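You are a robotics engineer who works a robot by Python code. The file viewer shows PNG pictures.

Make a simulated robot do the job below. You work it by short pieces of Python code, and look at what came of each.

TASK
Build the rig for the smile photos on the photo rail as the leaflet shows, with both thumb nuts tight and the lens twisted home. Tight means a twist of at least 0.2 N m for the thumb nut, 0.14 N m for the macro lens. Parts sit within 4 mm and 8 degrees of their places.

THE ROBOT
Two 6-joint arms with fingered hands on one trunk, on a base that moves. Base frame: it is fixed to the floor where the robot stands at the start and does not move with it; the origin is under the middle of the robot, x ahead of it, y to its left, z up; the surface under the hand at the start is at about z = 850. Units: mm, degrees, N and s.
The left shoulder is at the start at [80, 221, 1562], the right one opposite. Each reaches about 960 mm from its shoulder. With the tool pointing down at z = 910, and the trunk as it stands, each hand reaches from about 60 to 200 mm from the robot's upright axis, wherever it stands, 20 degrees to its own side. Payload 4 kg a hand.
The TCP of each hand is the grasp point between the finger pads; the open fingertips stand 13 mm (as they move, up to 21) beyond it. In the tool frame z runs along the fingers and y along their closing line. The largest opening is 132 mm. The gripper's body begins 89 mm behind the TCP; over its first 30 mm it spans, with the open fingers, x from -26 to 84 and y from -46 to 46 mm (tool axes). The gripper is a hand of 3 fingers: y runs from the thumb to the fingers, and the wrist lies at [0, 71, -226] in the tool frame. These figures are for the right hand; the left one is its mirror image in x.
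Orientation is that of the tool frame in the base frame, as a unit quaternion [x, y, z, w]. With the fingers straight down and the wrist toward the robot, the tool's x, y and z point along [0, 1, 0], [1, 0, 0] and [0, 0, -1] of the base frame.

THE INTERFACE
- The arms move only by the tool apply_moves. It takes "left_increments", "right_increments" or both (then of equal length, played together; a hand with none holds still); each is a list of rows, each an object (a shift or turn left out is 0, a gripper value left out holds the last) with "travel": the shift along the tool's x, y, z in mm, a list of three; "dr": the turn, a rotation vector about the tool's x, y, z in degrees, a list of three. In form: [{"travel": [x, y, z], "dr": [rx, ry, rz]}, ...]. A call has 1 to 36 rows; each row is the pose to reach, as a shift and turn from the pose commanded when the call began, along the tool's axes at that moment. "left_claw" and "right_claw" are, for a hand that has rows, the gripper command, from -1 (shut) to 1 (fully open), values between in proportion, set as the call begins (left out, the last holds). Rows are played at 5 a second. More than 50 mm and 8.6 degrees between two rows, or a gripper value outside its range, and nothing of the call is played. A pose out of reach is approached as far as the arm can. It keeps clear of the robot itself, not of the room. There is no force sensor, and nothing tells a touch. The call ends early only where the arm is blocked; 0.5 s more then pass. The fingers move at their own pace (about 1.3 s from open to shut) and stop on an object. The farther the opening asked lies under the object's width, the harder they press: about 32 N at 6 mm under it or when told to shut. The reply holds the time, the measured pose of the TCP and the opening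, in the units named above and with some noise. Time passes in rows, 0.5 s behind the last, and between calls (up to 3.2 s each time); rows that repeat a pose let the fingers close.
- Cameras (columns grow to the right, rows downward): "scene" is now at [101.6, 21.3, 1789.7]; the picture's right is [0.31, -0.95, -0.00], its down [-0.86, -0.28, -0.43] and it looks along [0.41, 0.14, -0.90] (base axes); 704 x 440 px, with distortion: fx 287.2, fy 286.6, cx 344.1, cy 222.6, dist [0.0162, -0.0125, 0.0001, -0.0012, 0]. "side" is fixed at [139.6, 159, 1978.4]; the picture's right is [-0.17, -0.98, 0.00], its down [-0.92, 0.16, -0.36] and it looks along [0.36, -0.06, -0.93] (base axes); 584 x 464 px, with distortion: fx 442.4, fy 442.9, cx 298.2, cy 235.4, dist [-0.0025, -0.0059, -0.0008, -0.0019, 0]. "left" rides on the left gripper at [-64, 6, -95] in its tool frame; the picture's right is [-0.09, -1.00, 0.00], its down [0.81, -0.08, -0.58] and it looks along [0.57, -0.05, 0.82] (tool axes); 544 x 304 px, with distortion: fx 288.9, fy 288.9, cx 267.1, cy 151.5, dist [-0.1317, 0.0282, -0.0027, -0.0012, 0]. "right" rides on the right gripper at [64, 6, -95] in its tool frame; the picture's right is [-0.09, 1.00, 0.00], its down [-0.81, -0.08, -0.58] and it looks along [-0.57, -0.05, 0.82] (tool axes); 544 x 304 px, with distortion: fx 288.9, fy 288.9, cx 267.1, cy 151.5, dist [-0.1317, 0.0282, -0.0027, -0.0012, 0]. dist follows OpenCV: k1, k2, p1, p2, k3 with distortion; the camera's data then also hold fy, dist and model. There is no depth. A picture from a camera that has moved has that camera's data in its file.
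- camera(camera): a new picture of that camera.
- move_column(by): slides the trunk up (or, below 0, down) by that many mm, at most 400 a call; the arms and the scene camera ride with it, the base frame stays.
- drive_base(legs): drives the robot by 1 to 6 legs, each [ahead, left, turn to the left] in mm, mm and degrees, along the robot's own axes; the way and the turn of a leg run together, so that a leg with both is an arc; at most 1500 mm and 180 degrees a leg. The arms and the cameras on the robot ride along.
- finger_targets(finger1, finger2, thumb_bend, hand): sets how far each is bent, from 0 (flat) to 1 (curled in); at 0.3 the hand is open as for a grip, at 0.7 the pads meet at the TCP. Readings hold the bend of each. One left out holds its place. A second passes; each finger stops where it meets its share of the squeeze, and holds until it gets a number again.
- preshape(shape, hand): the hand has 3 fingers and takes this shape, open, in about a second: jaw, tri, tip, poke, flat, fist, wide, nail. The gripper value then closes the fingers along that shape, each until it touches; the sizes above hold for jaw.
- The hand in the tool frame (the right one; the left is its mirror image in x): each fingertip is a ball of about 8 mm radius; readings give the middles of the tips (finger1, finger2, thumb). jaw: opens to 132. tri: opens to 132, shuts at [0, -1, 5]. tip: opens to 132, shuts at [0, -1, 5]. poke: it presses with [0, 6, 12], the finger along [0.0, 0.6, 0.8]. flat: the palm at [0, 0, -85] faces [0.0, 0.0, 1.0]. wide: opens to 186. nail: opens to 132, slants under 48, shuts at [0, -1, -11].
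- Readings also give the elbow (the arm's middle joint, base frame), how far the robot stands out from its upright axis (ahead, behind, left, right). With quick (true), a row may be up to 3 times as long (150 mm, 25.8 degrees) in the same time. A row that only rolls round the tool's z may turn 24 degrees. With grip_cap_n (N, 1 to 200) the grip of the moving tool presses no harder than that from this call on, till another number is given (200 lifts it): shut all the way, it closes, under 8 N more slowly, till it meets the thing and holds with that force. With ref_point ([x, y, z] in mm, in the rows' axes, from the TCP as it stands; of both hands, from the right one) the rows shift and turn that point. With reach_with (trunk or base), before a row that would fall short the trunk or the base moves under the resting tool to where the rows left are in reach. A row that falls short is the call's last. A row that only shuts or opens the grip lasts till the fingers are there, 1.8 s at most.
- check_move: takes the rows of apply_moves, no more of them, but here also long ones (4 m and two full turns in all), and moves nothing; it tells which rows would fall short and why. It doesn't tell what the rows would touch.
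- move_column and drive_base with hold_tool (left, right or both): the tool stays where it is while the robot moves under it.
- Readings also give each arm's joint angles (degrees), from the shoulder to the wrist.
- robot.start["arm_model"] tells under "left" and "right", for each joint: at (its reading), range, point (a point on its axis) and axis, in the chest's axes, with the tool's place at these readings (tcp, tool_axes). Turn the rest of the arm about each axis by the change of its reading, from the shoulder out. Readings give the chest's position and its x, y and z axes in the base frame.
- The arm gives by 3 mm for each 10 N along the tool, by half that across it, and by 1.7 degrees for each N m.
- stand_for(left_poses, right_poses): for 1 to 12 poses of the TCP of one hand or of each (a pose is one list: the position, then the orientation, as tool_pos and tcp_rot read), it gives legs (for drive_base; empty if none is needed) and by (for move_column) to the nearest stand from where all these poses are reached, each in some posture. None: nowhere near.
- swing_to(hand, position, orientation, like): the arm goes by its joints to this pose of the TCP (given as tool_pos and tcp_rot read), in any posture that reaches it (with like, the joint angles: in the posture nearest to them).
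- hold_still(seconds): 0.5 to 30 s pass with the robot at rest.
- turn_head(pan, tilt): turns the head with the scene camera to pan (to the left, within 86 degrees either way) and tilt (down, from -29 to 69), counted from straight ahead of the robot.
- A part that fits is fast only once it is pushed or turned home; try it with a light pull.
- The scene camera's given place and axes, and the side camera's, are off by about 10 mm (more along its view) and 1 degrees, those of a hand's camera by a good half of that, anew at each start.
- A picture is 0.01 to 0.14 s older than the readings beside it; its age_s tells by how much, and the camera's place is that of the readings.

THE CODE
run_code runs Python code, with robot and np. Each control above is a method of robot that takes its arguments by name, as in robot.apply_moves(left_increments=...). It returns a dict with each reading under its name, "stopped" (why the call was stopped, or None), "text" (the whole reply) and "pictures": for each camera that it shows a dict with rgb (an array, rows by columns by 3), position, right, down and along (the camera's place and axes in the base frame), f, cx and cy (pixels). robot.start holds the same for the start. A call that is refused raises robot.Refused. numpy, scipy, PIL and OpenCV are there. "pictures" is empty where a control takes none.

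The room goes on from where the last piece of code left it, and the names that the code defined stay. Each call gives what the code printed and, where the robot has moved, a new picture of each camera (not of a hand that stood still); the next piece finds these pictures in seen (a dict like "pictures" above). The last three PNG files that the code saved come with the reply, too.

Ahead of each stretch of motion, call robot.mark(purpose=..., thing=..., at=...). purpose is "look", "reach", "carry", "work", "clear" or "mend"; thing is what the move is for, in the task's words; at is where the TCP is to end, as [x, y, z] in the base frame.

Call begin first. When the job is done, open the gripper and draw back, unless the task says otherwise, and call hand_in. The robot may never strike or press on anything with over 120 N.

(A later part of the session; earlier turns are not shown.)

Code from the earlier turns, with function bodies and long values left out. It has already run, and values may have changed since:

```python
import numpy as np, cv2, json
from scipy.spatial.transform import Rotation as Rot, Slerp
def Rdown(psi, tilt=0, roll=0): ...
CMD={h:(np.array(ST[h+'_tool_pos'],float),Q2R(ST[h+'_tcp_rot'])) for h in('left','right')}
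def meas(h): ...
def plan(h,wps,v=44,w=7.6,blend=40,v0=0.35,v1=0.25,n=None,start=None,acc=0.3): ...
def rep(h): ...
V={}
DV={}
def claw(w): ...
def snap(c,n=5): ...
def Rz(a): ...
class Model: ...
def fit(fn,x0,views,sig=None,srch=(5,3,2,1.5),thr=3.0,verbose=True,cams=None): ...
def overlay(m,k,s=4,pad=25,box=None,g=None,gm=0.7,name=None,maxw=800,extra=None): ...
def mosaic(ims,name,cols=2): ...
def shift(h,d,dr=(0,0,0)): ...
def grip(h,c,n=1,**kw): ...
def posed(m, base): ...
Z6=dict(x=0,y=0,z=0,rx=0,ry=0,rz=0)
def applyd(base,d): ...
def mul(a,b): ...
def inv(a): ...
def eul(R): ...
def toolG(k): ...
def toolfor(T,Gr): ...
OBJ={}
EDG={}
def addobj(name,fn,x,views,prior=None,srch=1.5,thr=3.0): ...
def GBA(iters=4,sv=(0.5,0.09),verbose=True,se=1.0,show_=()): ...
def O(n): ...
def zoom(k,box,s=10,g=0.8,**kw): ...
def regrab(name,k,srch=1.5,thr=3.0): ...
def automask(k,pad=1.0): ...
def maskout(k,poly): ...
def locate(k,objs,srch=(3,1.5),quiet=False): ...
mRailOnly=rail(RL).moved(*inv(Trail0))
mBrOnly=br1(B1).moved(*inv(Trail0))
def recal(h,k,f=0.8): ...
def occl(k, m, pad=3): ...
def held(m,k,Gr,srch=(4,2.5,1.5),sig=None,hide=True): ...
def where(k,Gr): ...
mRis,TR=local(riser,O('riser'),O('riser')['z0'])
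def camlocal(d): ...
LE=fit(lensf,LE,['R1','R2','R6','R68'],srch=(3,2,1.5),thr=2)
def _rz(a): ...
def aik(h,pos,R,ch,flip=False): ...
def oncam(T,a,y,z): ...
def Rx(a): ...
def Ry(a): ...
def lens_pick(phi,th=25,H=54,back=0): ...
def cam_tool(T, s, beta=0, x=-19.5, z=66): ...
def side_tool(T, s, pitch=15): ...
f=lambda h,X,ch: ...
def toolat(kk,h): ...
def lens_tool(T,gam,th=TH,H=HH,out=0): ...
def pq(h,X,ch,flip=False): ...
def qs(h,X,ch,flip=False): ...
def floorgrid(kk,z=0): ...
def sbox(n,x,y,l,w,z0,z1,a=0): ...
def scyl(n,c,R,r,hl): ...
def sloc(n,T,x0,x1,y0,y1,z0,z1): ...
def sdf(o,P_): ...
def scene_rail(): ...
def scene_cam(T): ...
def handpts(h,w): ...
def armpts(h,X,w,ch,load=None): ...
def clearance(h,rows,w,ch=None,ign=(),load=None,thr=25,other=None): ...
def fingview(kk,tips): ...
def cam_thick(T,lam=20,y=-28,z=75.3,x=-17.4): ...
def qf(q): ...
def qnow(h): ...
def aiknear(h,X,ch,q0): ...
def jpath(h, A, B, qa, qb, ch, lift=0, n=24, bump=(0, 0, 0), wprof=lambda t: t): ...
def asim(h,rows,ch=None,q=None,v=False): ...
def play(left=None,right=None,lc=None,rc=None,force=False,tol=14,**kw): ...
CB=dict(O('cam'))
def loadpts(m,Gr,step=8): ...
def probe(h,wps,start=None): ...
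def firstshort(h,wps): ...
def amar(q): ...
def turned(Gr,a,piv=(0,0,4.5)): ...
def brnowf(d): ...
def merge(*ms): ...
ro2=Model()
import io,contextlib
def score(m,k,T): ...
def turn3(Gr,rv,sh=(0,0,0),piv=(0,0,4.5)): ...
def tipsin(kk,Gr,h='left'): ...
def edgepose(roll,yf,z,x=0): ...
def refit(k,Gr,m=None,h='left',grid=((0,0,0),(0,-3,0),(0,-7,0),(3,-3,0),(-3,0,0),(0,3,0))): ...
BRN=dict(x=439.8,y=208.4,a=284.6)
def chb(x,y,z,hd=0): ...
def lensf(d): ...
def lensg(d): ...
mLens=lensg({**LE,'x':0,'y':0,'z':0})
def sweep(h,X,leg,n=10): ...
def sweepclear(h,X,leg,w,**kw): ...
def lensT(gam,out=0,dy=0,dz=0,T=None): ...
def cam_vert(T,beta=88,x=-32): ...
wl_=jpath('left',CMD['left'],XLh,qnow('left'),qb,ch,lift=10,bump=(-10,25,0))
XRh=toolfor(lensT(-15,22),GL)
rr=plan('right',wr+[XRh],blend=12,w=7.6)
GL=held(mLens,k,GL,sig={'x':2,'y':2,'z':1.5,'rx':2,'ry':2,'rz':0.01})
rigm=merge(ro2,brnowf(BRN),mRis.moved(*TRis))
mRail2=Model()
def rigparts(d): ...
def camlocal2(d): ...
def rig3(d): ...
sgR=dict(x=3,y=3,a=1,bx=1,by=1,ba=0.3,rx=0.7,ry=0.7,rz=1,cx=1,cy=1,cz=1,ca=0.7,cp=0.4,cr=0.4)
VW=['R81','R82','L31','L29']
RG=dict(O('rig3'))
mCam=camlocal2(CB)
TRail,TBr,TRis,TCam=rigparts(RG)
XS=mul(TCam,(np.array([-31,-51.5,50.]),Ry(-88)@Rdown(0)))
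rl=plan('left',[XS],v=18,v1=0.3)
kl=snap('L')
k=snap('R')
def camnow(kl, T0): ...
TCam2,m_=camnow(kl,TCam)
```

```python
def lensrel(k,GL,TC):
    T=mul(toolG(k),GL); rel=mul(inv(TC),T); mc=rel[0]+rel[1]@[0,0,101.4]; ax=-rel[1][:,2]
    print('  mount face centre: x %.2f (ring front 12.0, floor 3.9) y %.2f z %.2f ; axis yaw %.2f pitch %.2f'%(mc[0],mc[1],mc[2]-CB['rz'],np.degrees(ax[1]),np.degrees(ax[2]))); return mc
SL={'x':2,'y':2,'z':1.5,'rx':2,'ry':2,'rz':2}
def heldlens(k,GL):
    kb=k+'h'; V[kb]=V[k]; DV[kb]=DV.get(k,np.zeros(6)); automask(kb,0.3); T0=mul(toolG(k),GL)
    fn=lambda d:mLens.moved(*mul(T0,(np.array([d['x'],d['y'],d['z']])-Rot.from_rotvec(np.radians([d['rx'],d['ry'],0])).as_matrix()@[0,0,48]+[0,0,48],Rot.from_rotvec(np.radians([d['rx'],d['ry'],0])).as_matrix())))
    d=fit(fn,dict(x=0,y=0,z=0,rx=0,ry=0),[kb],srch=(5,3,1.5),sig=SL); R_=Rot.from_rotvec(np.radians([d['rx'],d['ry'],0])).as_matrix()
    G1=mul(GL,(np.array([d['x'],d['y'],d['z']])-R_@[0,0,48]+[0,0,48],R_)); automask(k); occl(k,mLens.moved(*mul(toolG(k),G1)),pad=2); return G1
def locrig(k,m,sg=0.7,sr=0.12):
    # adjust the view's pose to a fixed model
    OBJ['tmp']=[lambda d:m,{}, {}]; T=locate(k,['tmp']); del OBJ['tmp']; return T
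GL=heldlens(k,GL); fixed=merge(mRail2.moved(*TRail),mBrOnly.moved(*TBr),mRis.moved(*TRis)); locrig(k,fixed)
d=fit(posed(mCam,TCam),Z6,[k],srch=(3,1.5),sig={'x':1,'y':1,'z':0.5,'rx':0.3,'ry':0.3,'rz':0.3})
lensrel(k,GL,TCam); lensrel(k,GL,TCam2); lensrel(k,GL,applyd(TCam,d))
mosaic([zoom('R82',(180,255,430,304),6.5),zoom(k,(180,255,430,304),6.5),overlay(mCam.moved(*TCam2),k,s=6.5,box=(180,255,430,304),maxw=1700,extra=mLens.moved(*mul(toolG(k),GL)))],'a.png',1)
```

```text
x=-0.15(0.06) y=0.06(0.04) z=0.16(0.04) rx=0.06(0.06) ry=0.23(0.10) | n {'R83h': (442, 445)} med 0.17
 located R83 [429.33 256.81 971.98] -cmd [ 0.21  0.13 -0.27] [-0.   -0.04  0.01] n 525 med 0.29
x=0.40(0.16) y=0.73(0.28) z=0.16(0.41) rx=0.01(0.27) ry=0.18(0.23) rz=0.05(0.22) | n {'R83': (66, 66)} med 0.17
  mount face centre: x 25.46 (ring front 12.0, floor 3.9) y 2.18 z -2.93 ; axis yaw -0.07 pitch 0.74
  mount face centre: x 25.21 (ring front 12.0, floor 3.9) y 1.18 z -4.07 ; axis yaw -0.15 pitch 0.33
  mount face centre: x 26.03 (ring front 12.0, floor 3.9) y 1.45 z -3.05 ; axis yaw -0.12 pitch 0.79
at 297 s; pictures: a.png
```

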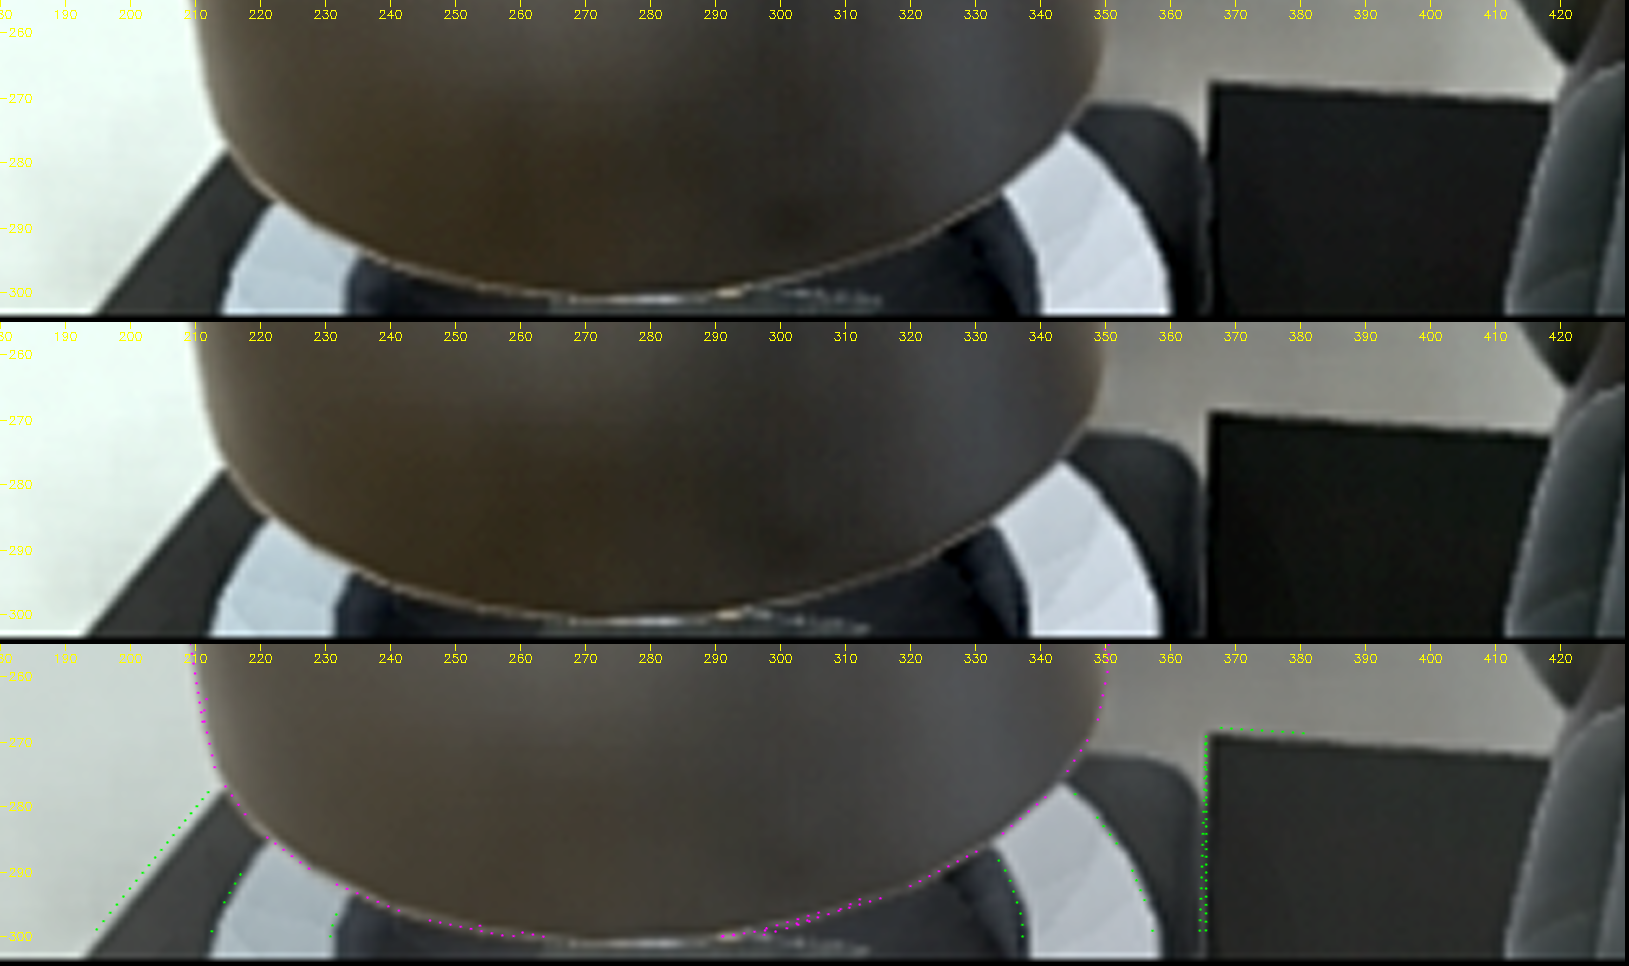

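```python
TC=(TCam2[0]+[0,0.3,-0.35],TCam2[1]); shift('right',toolG(k)[0]-CMD['right'][0])
def lens_at(gam,xface,T=None,dy=0,dz=0): return toolfor(lensT(gam,xface-4.9,dy,dz,T or TC),GL)
Xa=lens_at(-15,15.5); Xb=lens_at(-15,9.0)
rr=plan('right',[Xa],v=6,w=2,v0=0.7,v1=0.5)+[Xa]; rr+=plan('right',[Xb],start=Xa,v=2.5,v0=1,v1=0.6); asim('right',rr); clearance('right',rr,58,other=([CMD['left']],69),thr=15); print(firstshort('right',rr))
robot.mark(purpose='carry',thing='macro lens',at=lens_at(-15,4.9)[0].round().tolist())
play(right=rr); rep('left')
k=snap('R'); kl=snap('L'); GL=heldlens(k,GL); locrig(k,fixed)
maskout(kl,[(0,0),(290,0),(290,30),(170,40),(140,130),(0,140)]); TCam3,m_=camnow(kl,TCam2)
lensrel(k,GL,TC); lensrel(k,GL,TCam3)
mosaic([zoom(k,(180,235,430,304),6.5),overlay(mCam.moved(*TC),k,s=6.5,box=(180,235,430,304),maxw=1700,extra=mLens.moved(*mul(toolG(k),GL)))],'a.png',1)
```

```text
right 8 rows, min margin 22 at 7, max dq 1, end [ -53.    8.   88.  -59.  -93. -121.]
  right clear: cam 10 (fing@7), shoe 15 (palm@7), ARM 27 (palm/tip@7)
(None, '')
t 299.1
 right pos [425.3 271.2 977.5] err [ 0.78 -1.4   2.13] rot err [-0.02 -0.4  -0.19] psi -166.7 w 57.7 q [ -53.    7.   89.  -59.  -94. -121.]
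 left pos [351.8 348.1 968.7] err [ 0.64 -1.39  0.73] rot err [-0.27 -0.36 -0.3 ] psi -80.9 w 69.0 q [  14.    5.   73.   41. -103. -120.]
R84 tool [425.8  271.79 977.5 ] -cmd [ 1.28 -0.82  2.13] [ 0.04 -0.32 -0.25]
L33 tool [351.86 348.29 969.67] -cmd [ 0.71 -1.2   1.7 ] [-0.22 -0.36 -0.31]
x=0.11(0.06) y=0.00(0.04) z=-0.08(0.04) rx=-0.01(0.06) ry=0.19(0.09) | n {'R84h': (445, 450)} med 0.18
 located R84 [424.36 272.26 976.79] -cmd [-0.16 -0.34  1.42] [ 0.07 -0.2  -0.2 ] n 446 med 0.34
x=0.09(0.32) y=0.16(0.33) z=0.07(0.32) rx=0.17(0.27) ry=0.00(0.32) rz=-0.23(0.11) vx=0.19(0.15) vy=-0.34(0.15) vz=1.23(0.19) vrx=-0.15(0.04) vry=-0.06(0.11) vrz=-0.06(0.06) | n {'L33': (504, 515)} med 0.26
  camera on rail [-126.12    0.68  918.72] [-0.01  0.05 -0.42]
  mount face centre: x 9.38 (ring front 12.0, floor 3.9) y 0.01 z 1.16 ; axis yaw -0.25 pitch 0.17
  mount face centre: x 9.06 (ring front 12.0, floor 3.9) y 0.04 z 0.77 ; axis yaw -0.02 pitch 0.33
at 299 s; pictures: scene, right, side, a.png
```

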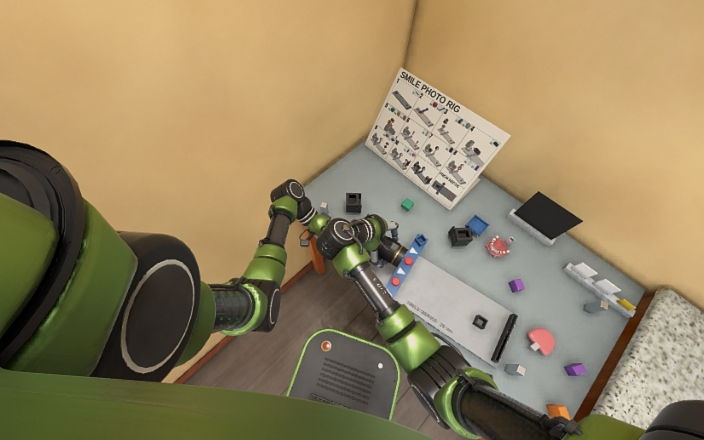

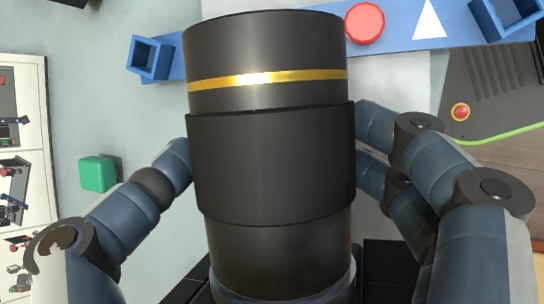

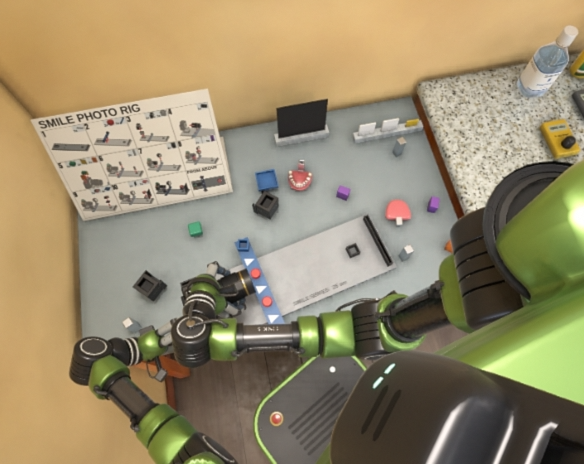

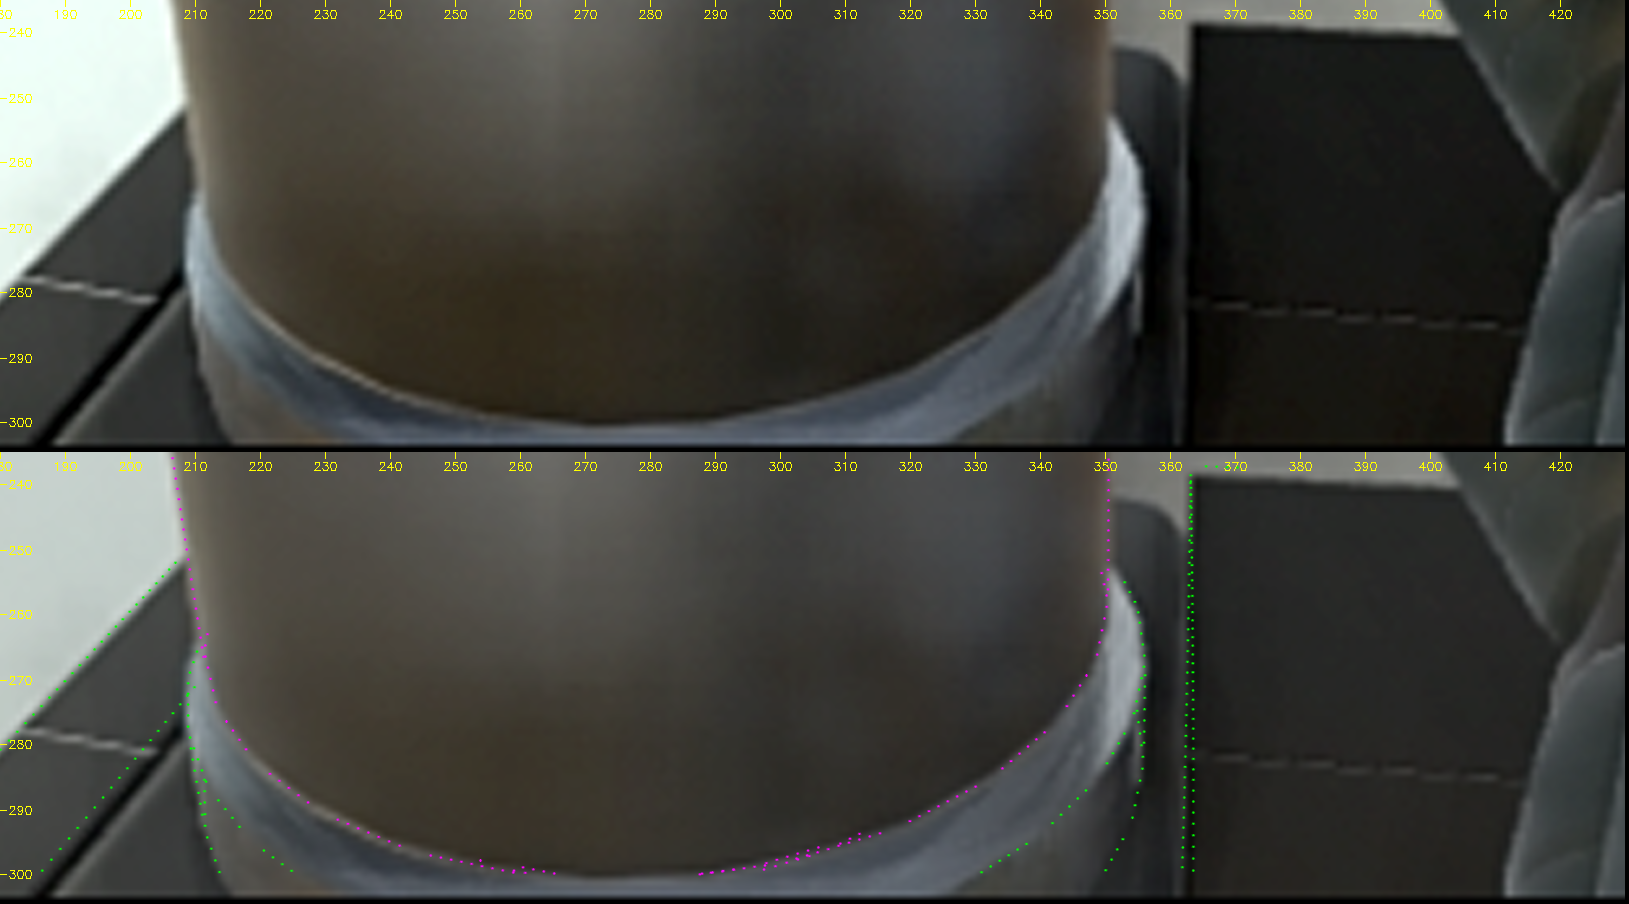

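```python
shift('right',toolG(k)[0]-CMD['right'][0]); TC=(TC[0]+[0,0,0.45],TC[1])
Xb=lens_at(-15,2.9); rr=plan('right',[Xb],v=2.2,v0=1,v1=0.6)
robot.mark(purpose='work',thing='macro lens',at=lens_at(-15,4.9)[0].round().tolist())
play(right=rr); rep('left')
def lenslook():
    global GL
    k=snap('R'); kl=snap('L'); GL=heldlens(k,GL); locrig(k,fixed)
    maskout(kl,[(0,0),(290,0),(290,30),(170,40),(140,130),(0,140)]); T3,m_=camnow(kl,TCam2)
    lensrel(k,GL,T3)
    for h in('right','left'):
        er=np.degrees(Rot.from_matrix(meas(h)[1]@CMD[h][1].T).as_rotvec()); print('  ',h,'rot err about the twist axis %.2f'%(-er@TC[1][:,0]),'pos err (cam axes)',(TC[1].T@(meas(h)[0]-CMD[h][0])).round(1))
    return k,kl,T3
k,kl,TCam3=lenslook()
mosaic([zoom(k,(180,235,430,304),6.5),overlay(mCam.moved(*TCam3),k,s=6.5,box=(180,235,430,304),maxw=1700,extra=mLens.moved(*mul(toolG(k),GL)))],'a.png',1)
```

```text
t 300.0
 right pos [424.8 275.2 976.5] err [ 1.77 -3.39  0.59] rot err [ 0.01  0.15 -0.32] psi -166.9 w 57.7 q [ -53.    8.   88.  -59.  -94. -121.]
 left pos [351.8 348.  968.8] err [ 0.64 -1.49  0.83] rot err [-0.28 -0.28 -0.21] psi -78.5 w 68.9 q [  14.    5.   73.   41. -103. -120.]
R85 tool [424.19 275.37 976.21] -cmd [ 1.17 -3.23  0.29] [ 0.03  0.05 -0.35]
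L34 tool [351.88 348.15 969.73] -cmd [ 0.72 -1.34  1.76] [-0.27 -0.29 -0.26]
x=-0.20(0.06) y=-0.04(0.04) z=0.01(0.04) rx=0.02(0.06) ry=-0.40(0.09) | n {'R85h': (444, 446)} med 0.17
 located R85 [423.35 275.81 975.91] -cmd [ 0.33 -2.79 -0.  ] [ 0.05  0.1  -0.28] n 439 med 0.32
x=-0.04(0.32) y=0.48(0.33) z=-0.18(0.31) rx=0.13(0.27) ry=0.37(0.32) rz=0.30(0.11) vx=0.24(0.15) vy=-0.23(0.14) vz=1.18(0.18) vrx=-0.14(0.05) vry=-0.06(0.11) vrz=-0.04(0.05) | n {'L34': (501, 513)} med 0.23
  camera on rail [-126.47    0.63  918.47] [ 0.52  0.09 -0.78]
  mount face centre: x 5.65 (ring front 12.0, floor 3.9) y -0.54 z 0.92 ; axis yaw -0.51 pitch -0.26
   right rot err about the twist axis 0.14 pos err (cam axes) [3.7 0.9 0.6]
   left rot err about the twist axis -0.20 pos err (cam axes) [1.6 0.3 0.8]
at 300 s; pictures: scene, right, side, a.png
```

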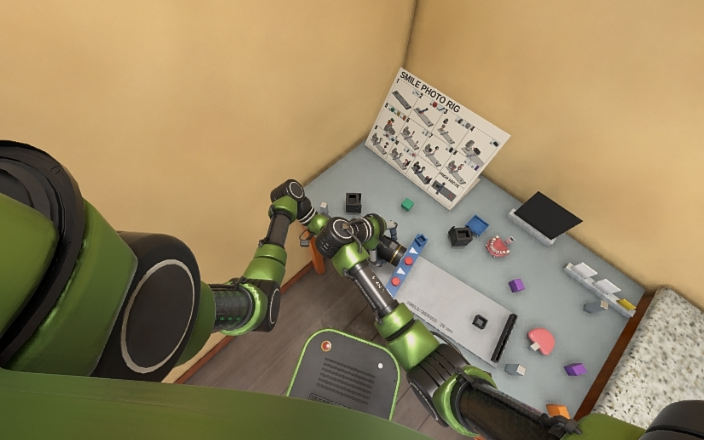

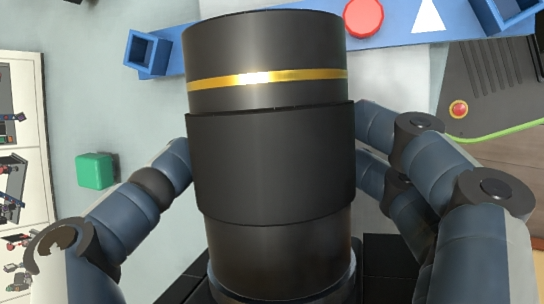

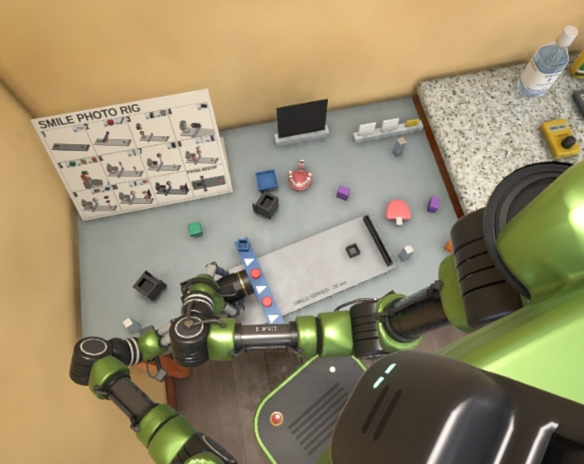

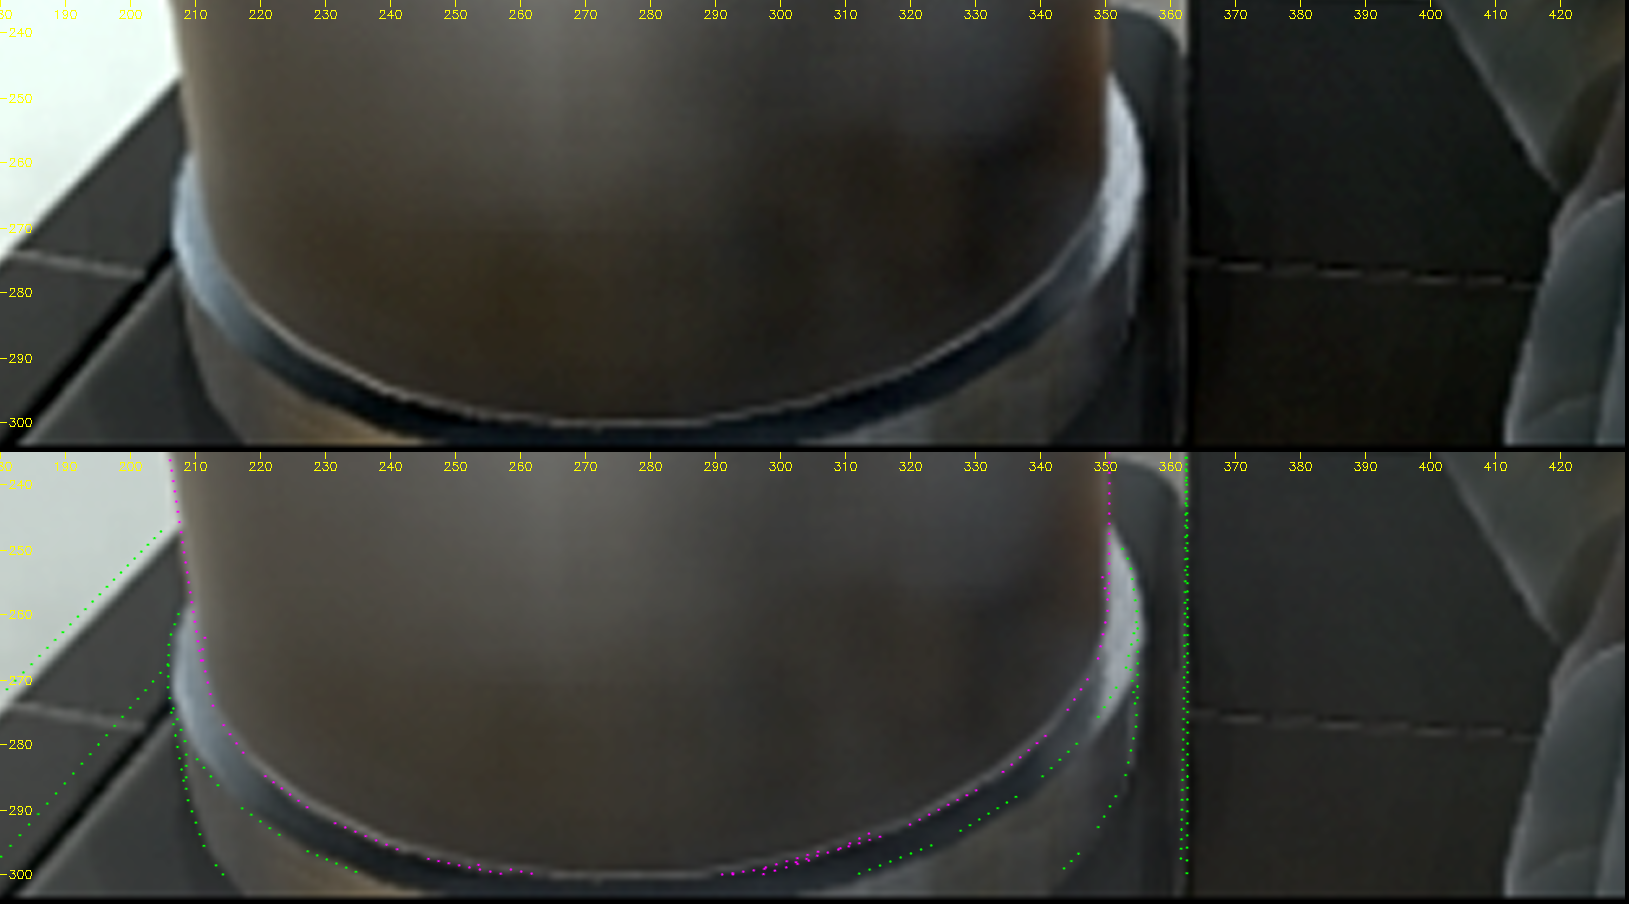

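```python
def twist(g0,g1,xf=4.4,step=5,**kw):
    n=int(np.ceil(abs(g1-g0)/step))+1; u=np.cumsum(np.r_[0.5,np.ones(n-2),0.5]); u/=u[-1]
    rr=[lens_at(g0+(g1-g0)*t,xf) for t in u]; asim('right',rr); clearance('right',rr,58,other=([CMD['left']],69),thr=12)
    i,why=firstshort('right',rr)
    if i is not None: raise RuntimeError('short %d %s'%(i,why))
    return play(right=rr,**kw)
robot.mark(purpose='work',thing='macro lens',at=lens_at(20,4.9)[0].round().tolist())
twist(-15,20,grip_cap_n=16); rep('left')
k,kl,TCam3=lenslook()
mosaic([zoom('R85',(170,0,370,304),3.2),zoom(k,(170,0,370,304),3.2)],'a.png',2)
```

```text
right 8 rows, min margin 15 at 7, max dq 5, end [ -39.   18.   79.  -29. -100. -141.]
  right clear: cam 6 (fing@0), hump 8 (fing@4), ARM 24 (fing/tip@0)
t 301.9
 right pos [425.3 275.2 976. ] err [ 0.18 -2.37  1.11] rot err [ 0.12 -0.12  0.14] psi -166.5 w 57.8 q [ -39.   17.   82.  -29. -101. -141.]
 left pos [351.8 348.  968.7] err [ 0.64 -1.49  0.73] rot err [-0.36 -0.37 -0.31] psi -80.8 w 68.9 q [  14.    5.   73.   41. -103. -120.]
R86 tool [425.34 275.89 976.01] -cmd [ 0.22 -1.69  1.12] [ 0.05 -0.09  0.15]
L35 tool [351.88 348.15 969.63] -cmd [ 0.72 -1.34  1.66] [-0.27 -0.34 -0.29]
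x=0.45(0.06) y=-0.92(0.04) z=-0.28(0.04) rx=0.46(0.06) ry=-0.49(0.09) | n {'R86h': (462, 469)} med 0.18
 located R86 [425.05 276.72 975.25] -cmd [-0.07 -0.85  0.36] [ 0.11 -0.09  0.24] n 541 med 0.32
x=0.17(0.30) y=0.44(0.31) z=-0.40(0.29) rx=0.31(0.26) ry=0.33(0.30) rz=0.30(0.10) vx=0.15(0.14) vy=-0.21(0.13) vz=1.24(0.18) vrx=-0.17(0.04) vry=-0.01(0.11) vrz=-0.07(0.05) | n {'L35': (504, 514)} med 0.18
  camera on rail [-126.38    0.82  918.26] [ 0.52  0.26 -0.7 ]
  mount face centre: x 5.25 (ring front 12.0, floor 3.9) y 0.32 z 0.51 ; axis yaw -0.67 pitch -0.01
   right rot err about the twist axis -0.14 pos err (cam axes) [ 2.3 -0.4  1.1]
   left rot err about the twist axis -0.27 pos err (cam axes) [1.6 0.3 0.7]
at 302 s; pictures: scene, right, side, a.png
```

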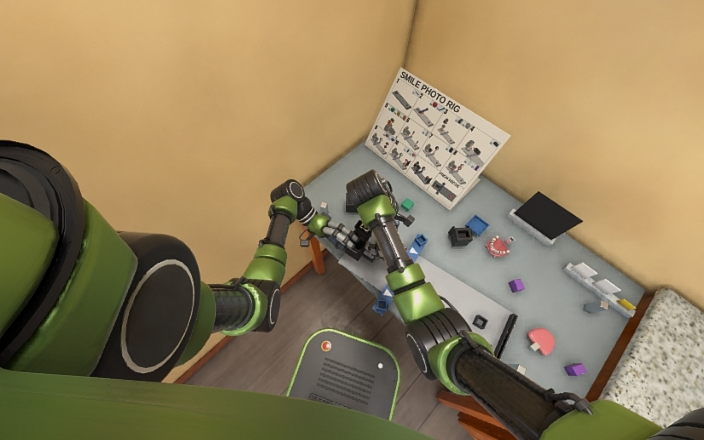

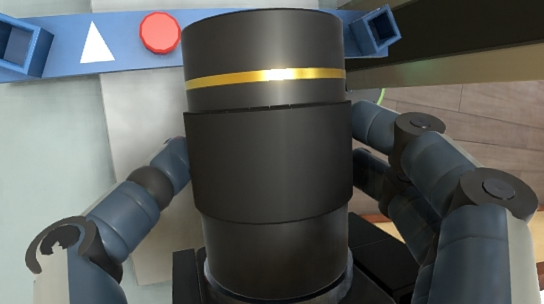

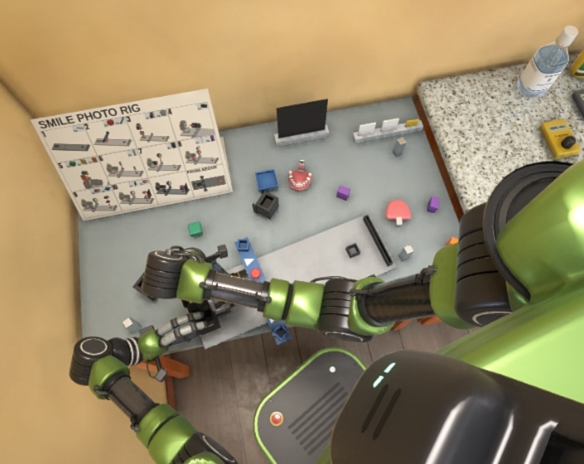

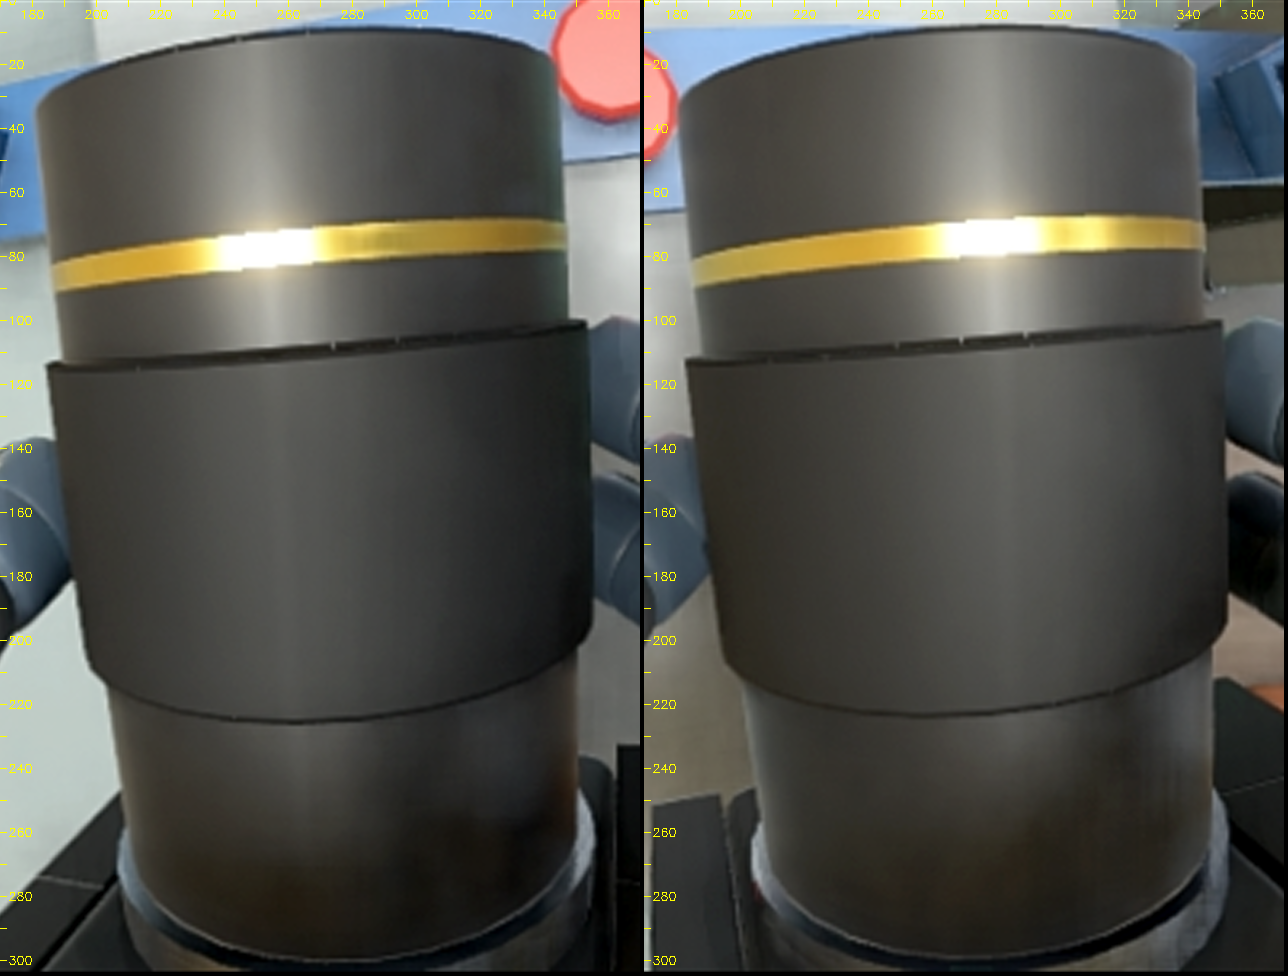

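```python
robot.mark(purpose='work',thing='macro lens',at=lens_at(58,4.9)[0].round().tolist())
GLk=GL
twist(20,58); rep('left')
k,kl,TCam3=lenslook()
mosaic([zoom('R86',(170,0,370,304),3.2),zoom(k,(170,0,370,304),3.2)],'a.png',2)
```

```text
right 9 rows, min margin 12 at 5, max dq 7, end [ -28.   37.   41.   -3. -101. -154.]
  right clear: hump 9 (fing@8), ARM 34 (fing/tip@0)
t 304.3
 right pos [427.8 277.3 975.7] err [ 1.87 -0.79  1.64] rot err [ 0.04  0.04 -0.  ] psi -166.1 w 57.8 q [ -28.   36.   43.   -2. -103. -154.]
 left pos [351.6 348.  968.8] err [ 0.44 -1.49  0.83] rot err [-0.2  -0.27 -0.22] psi -78.7 w 68.9 q [  14.    5.   73.   41. -103. -121.]
R87 tool [426.47 278.02 975.03] -cmd [ 0.54 -0.08  0.97] [ 0.02  0.   -0.03]
L36 tool [351.72 348.19 969.77] -cmd [ 0.56 -1.3   1.8 ] [-0.24 -0.3  -0.27]
x=0.17(0.06) y=-0.69(0.04) z=-0.30(0.04) rx=0.26(0.06) ry=-0.49(0.09) | n {'R87h': (476, 481)} med 0.23
 located R87 [426.33 278.19 975.18] -cmd [0.41 0.1  1.12] [0.05 0.02 0.06] n 328 med 0.22
x=-0.34(0.31) y=0.51(0.32) z=-0.44(0.29) rx=0.33(0.26) ry=0.67(0.30) rz=0.23(0.10) vx=0.22(0.15) vy=-0.21(0.14) vz=1.16(0.18) vrx=-0.13(0.05) vry=-0.03(0.11) vrz=-0.05(0.05) | n {'L36': (501, 512)} med 0.17
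  camera on rail [-126.57    0.34  918.21] [ 0.45  0.37 -1.03]
  mount face centre: x 4.54 (ring front 12.0, floor 3.9) y 0.80 z 1.12 ; axis yaw -0.73 pitch 0.39
   right rot err about the twist axis 0.03 pos err (cam axes) [1.2 1.6 1.7]
   left rot err about the twist axis -0.21 pos err (cam axes) [1.6 0.1 0.8]
at 304 s; pictures: scene, right, side, a.png
```

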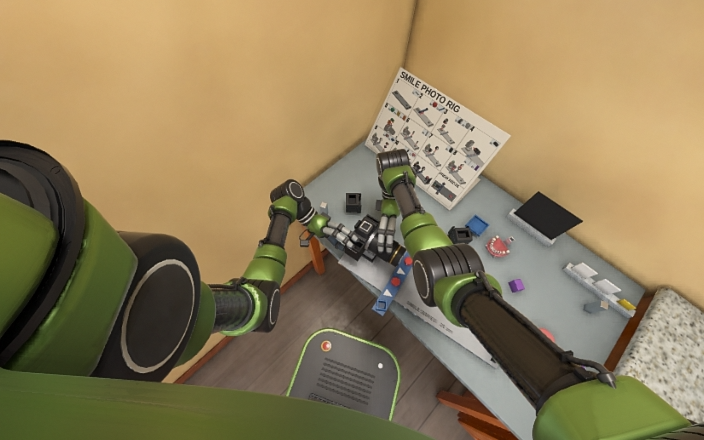

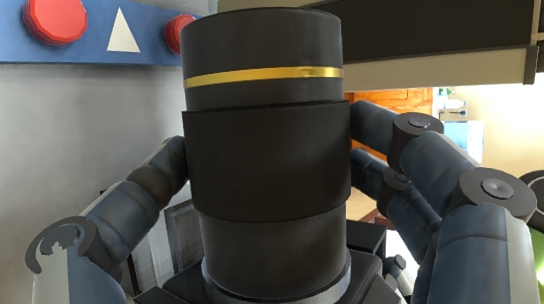

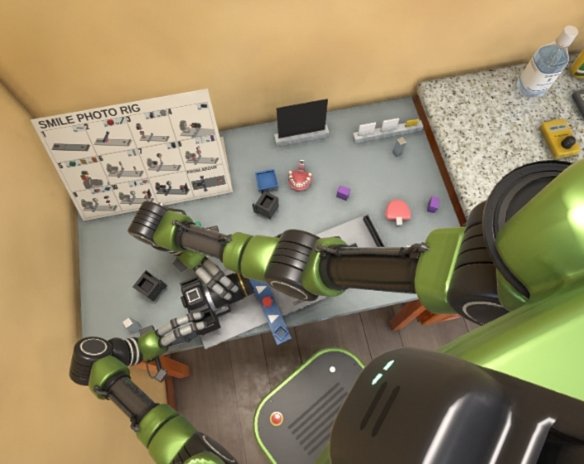

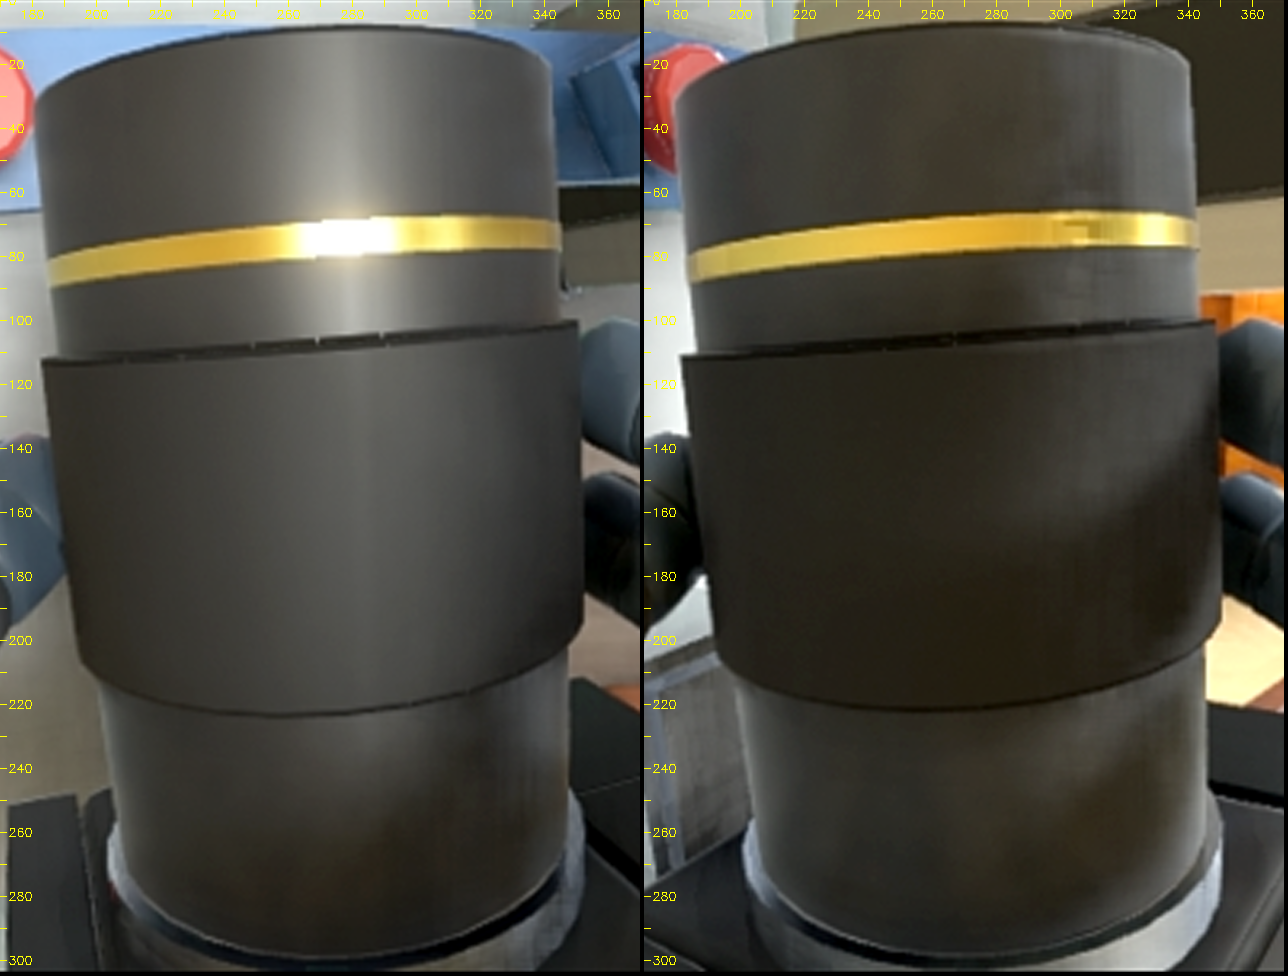

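```python
def gapfit(k,plot=False):
    with contextlib.redirect_stdout(io.StringIO()): Gk=heldlens(k,GLk); Gk=heldlens(k,Gk)
    T0=mul(toolG(k),Gk); kb=k+'h'
    def fn(d):
        m=Model(); m.cylinder((d['x'],d['y']),LE['r2'],70,LE['h2'],bot=False); m.cylinder((d['x']+d['ox'],d['y']+d['oy']),CB['ro'],LE['h2']+d['gap'],LE['h2']+d['gap']+8,top=False,n=64)
        m.seg=m.seg; return m.moved(*T0)
    d=fit(fn,dict(x=0,y=0,ox=0,oy=0,gap=0.6),[kb],srch=(2.5,1.5),sig=dict(x=0.2,y=0.2,ox=0.15,oy=0.4,gap=2),thr=2)
    return overlay(fn(d),kb,s=9,box=(190,235,370,304),maxw=1700)
mosaic([gapfit(kk) for kk in('R85','R86','R87')],'a.png',1)
```

```text
x=0.02(0.09) y=-0.01(0.06) ox=0.07(0.14) oy=0.09(0.12) gap=0.07(0.19) | n {'R85h': (135, 136)} med 0.24
x=0.01(0.16) y=-0.06(0.07) ox=0.07(0.14) oy=0.02(0.13) gap=-0.19(0.21) | n {'R86h': (87, 92)} med 0.27
x=0.03(0.16) y=-0.05(0.07) ox=0.07(0.14) oy=-0.05(0.12) gap=-0.38(0.20) | n {'R87h': (95, 96)} med 0.23
at 304 s; pictures: a.png
```

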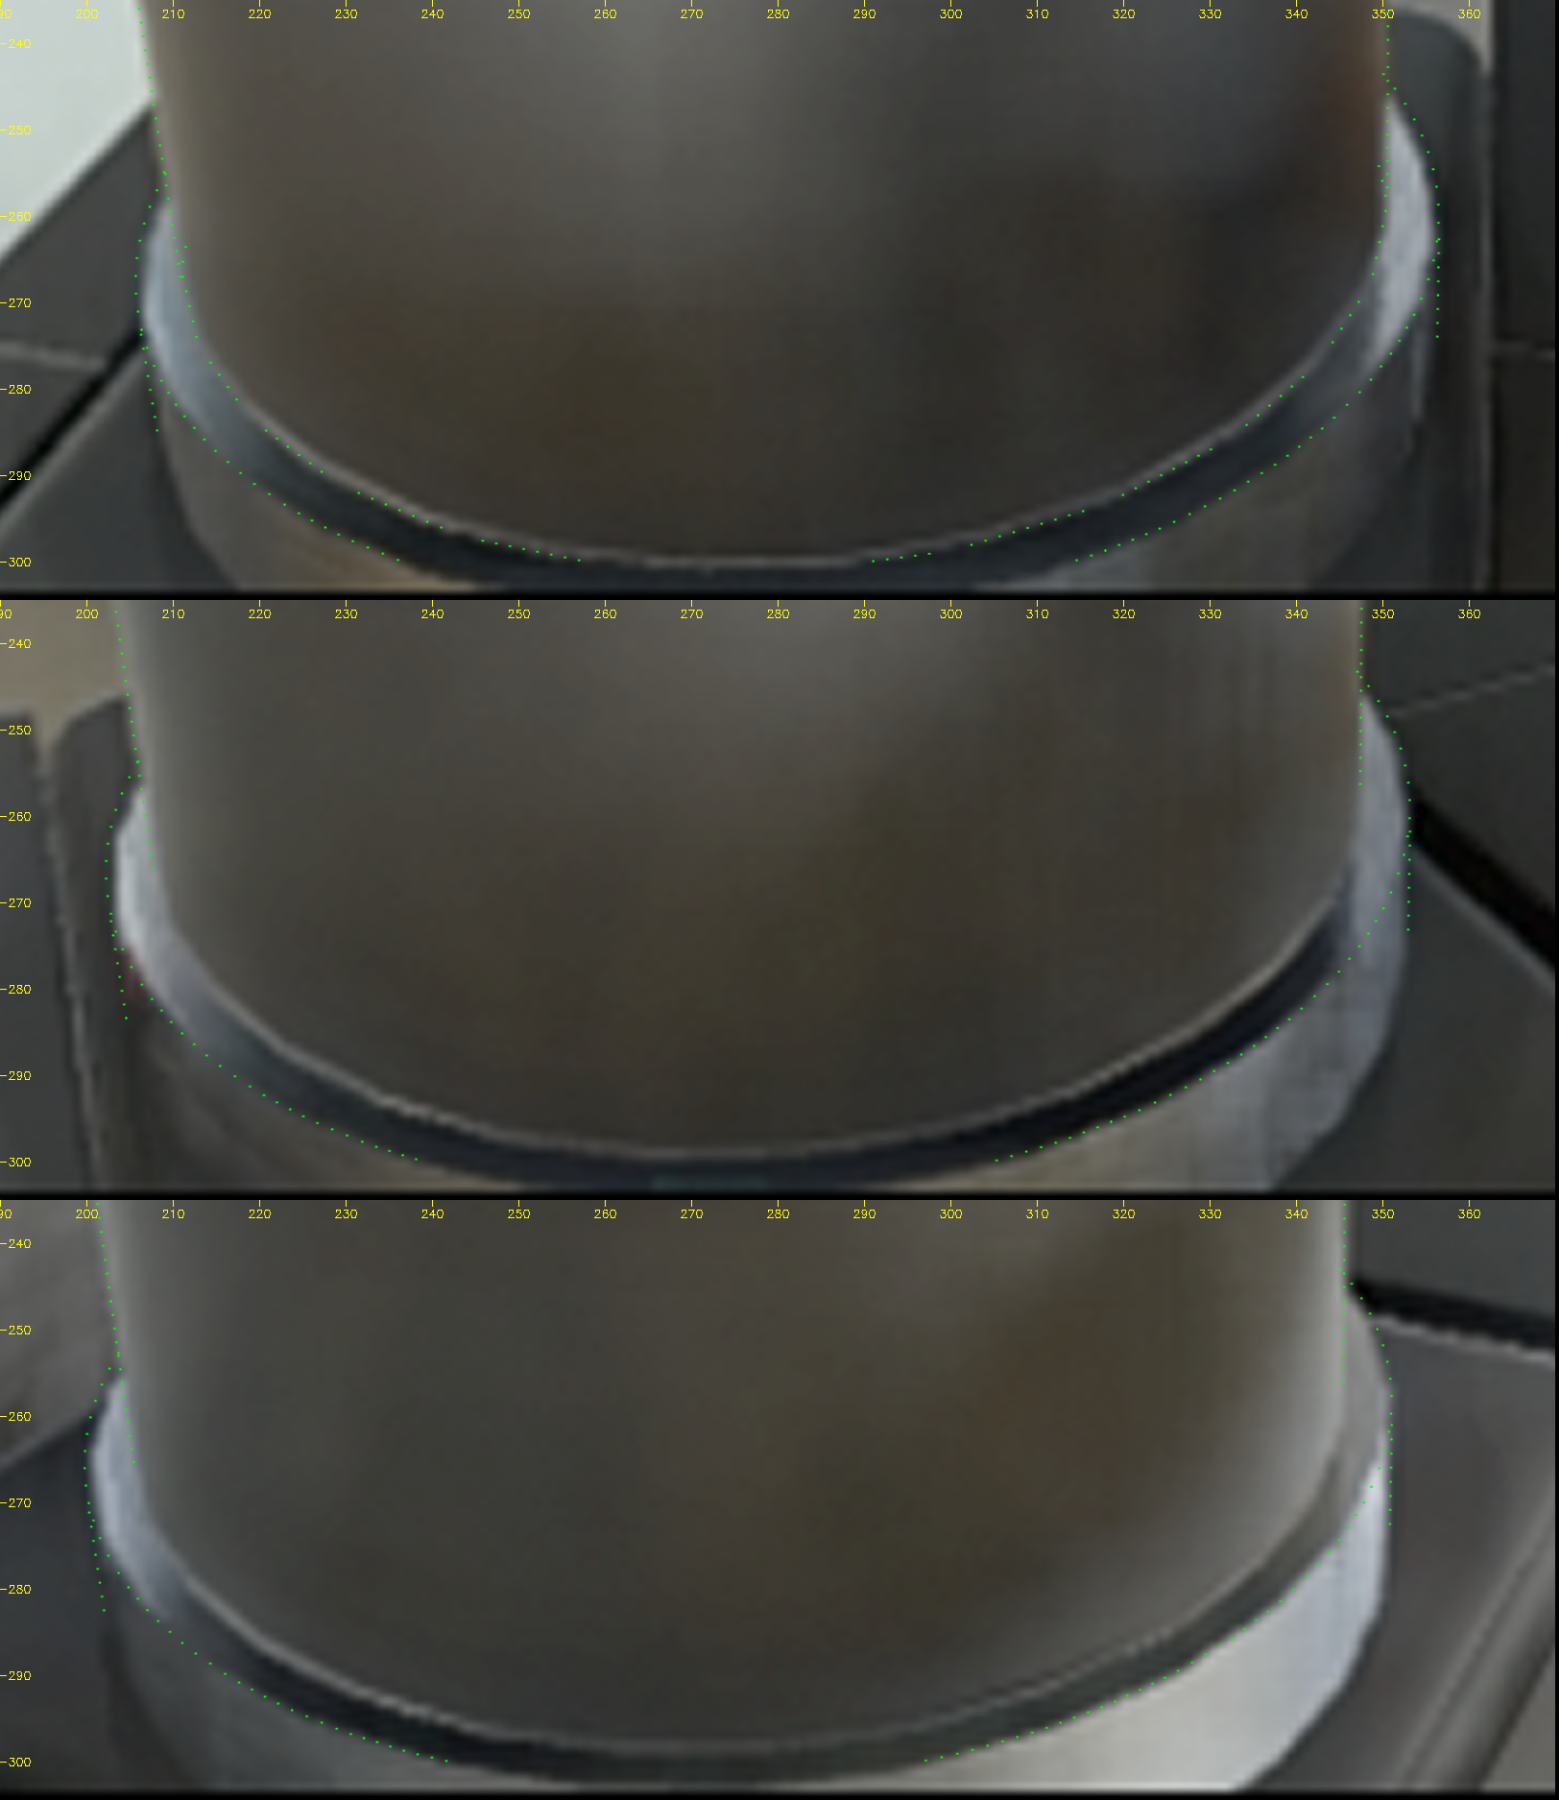

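```python
def gapnum(k):
    f=io.StringIO()
    with contextlib.redirect_stdout(f): gapfit(k)
    print('  gap:',f.getvalue().split('|')[0])
X58=CMD['right']; Xn=(toolG(k)[0]*0.6+X58[0]*0.4,X58[1]); T_before=mul(toolG(k),GL)
robot.mark(purpose='work',thing='macro lens',at=lens_at(-12,4.9)[0].round().tolist())
play(right=[Xn]*2,rc=claw(77))
k=snap('R'); G1=heldlens(k,GL); locrig(k,fixed); T1=mul(toolG(k),G1); rel=mul(inv(T_before),T1); print('lens moved',rel[0],np.degrees(Rot.from_matrix(rel[1]).as_rotvec()))
gapnum(k); lensrel(k,G1,TCam3)
```

```text
t 305.6
 right pos [426.5 277.9 974.6] err [ 0.33 -0.25 -0.13] rot err [ 0.09  0.12 -0.06] psi -166.0 w 76.8 q [ -28.   36.   43.   -2. -103. -154.]
R88 tool [425.83 278.26 975.02] -cmd [-0.34  0.11  0.29] [ 0.05  0.02 -0.03]
x=-0.58(0.09) y=-0.27(0.05) z=-1.05(0.04) rx=-0.30(0.09) ry=0.10(0.15) | n {'R88h': (434, 535)} med 0.75
 located R88 [425.89 279.01 975.52] -cmd [-0.28  0.86  0.79] [0.11 0.03 0.1 ] n 336 med 0.23
lens moved [-0.63 -0.17 -0.14] [-0.37  0.09 -0.01]
  gap: x=-0.46(0.10) y=-0.04(0.08) ox=-0.01(0.15) oy=-0.21(0.16) gap=0.57(0.22) 
  mount face centre: x 4.68 (ring front 12.0, floor 3.9) y 0.93 z 1.78 ; axis yaw -0.45 pitch 0.13
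at 306 s; pictures: scene, right, left, side
```

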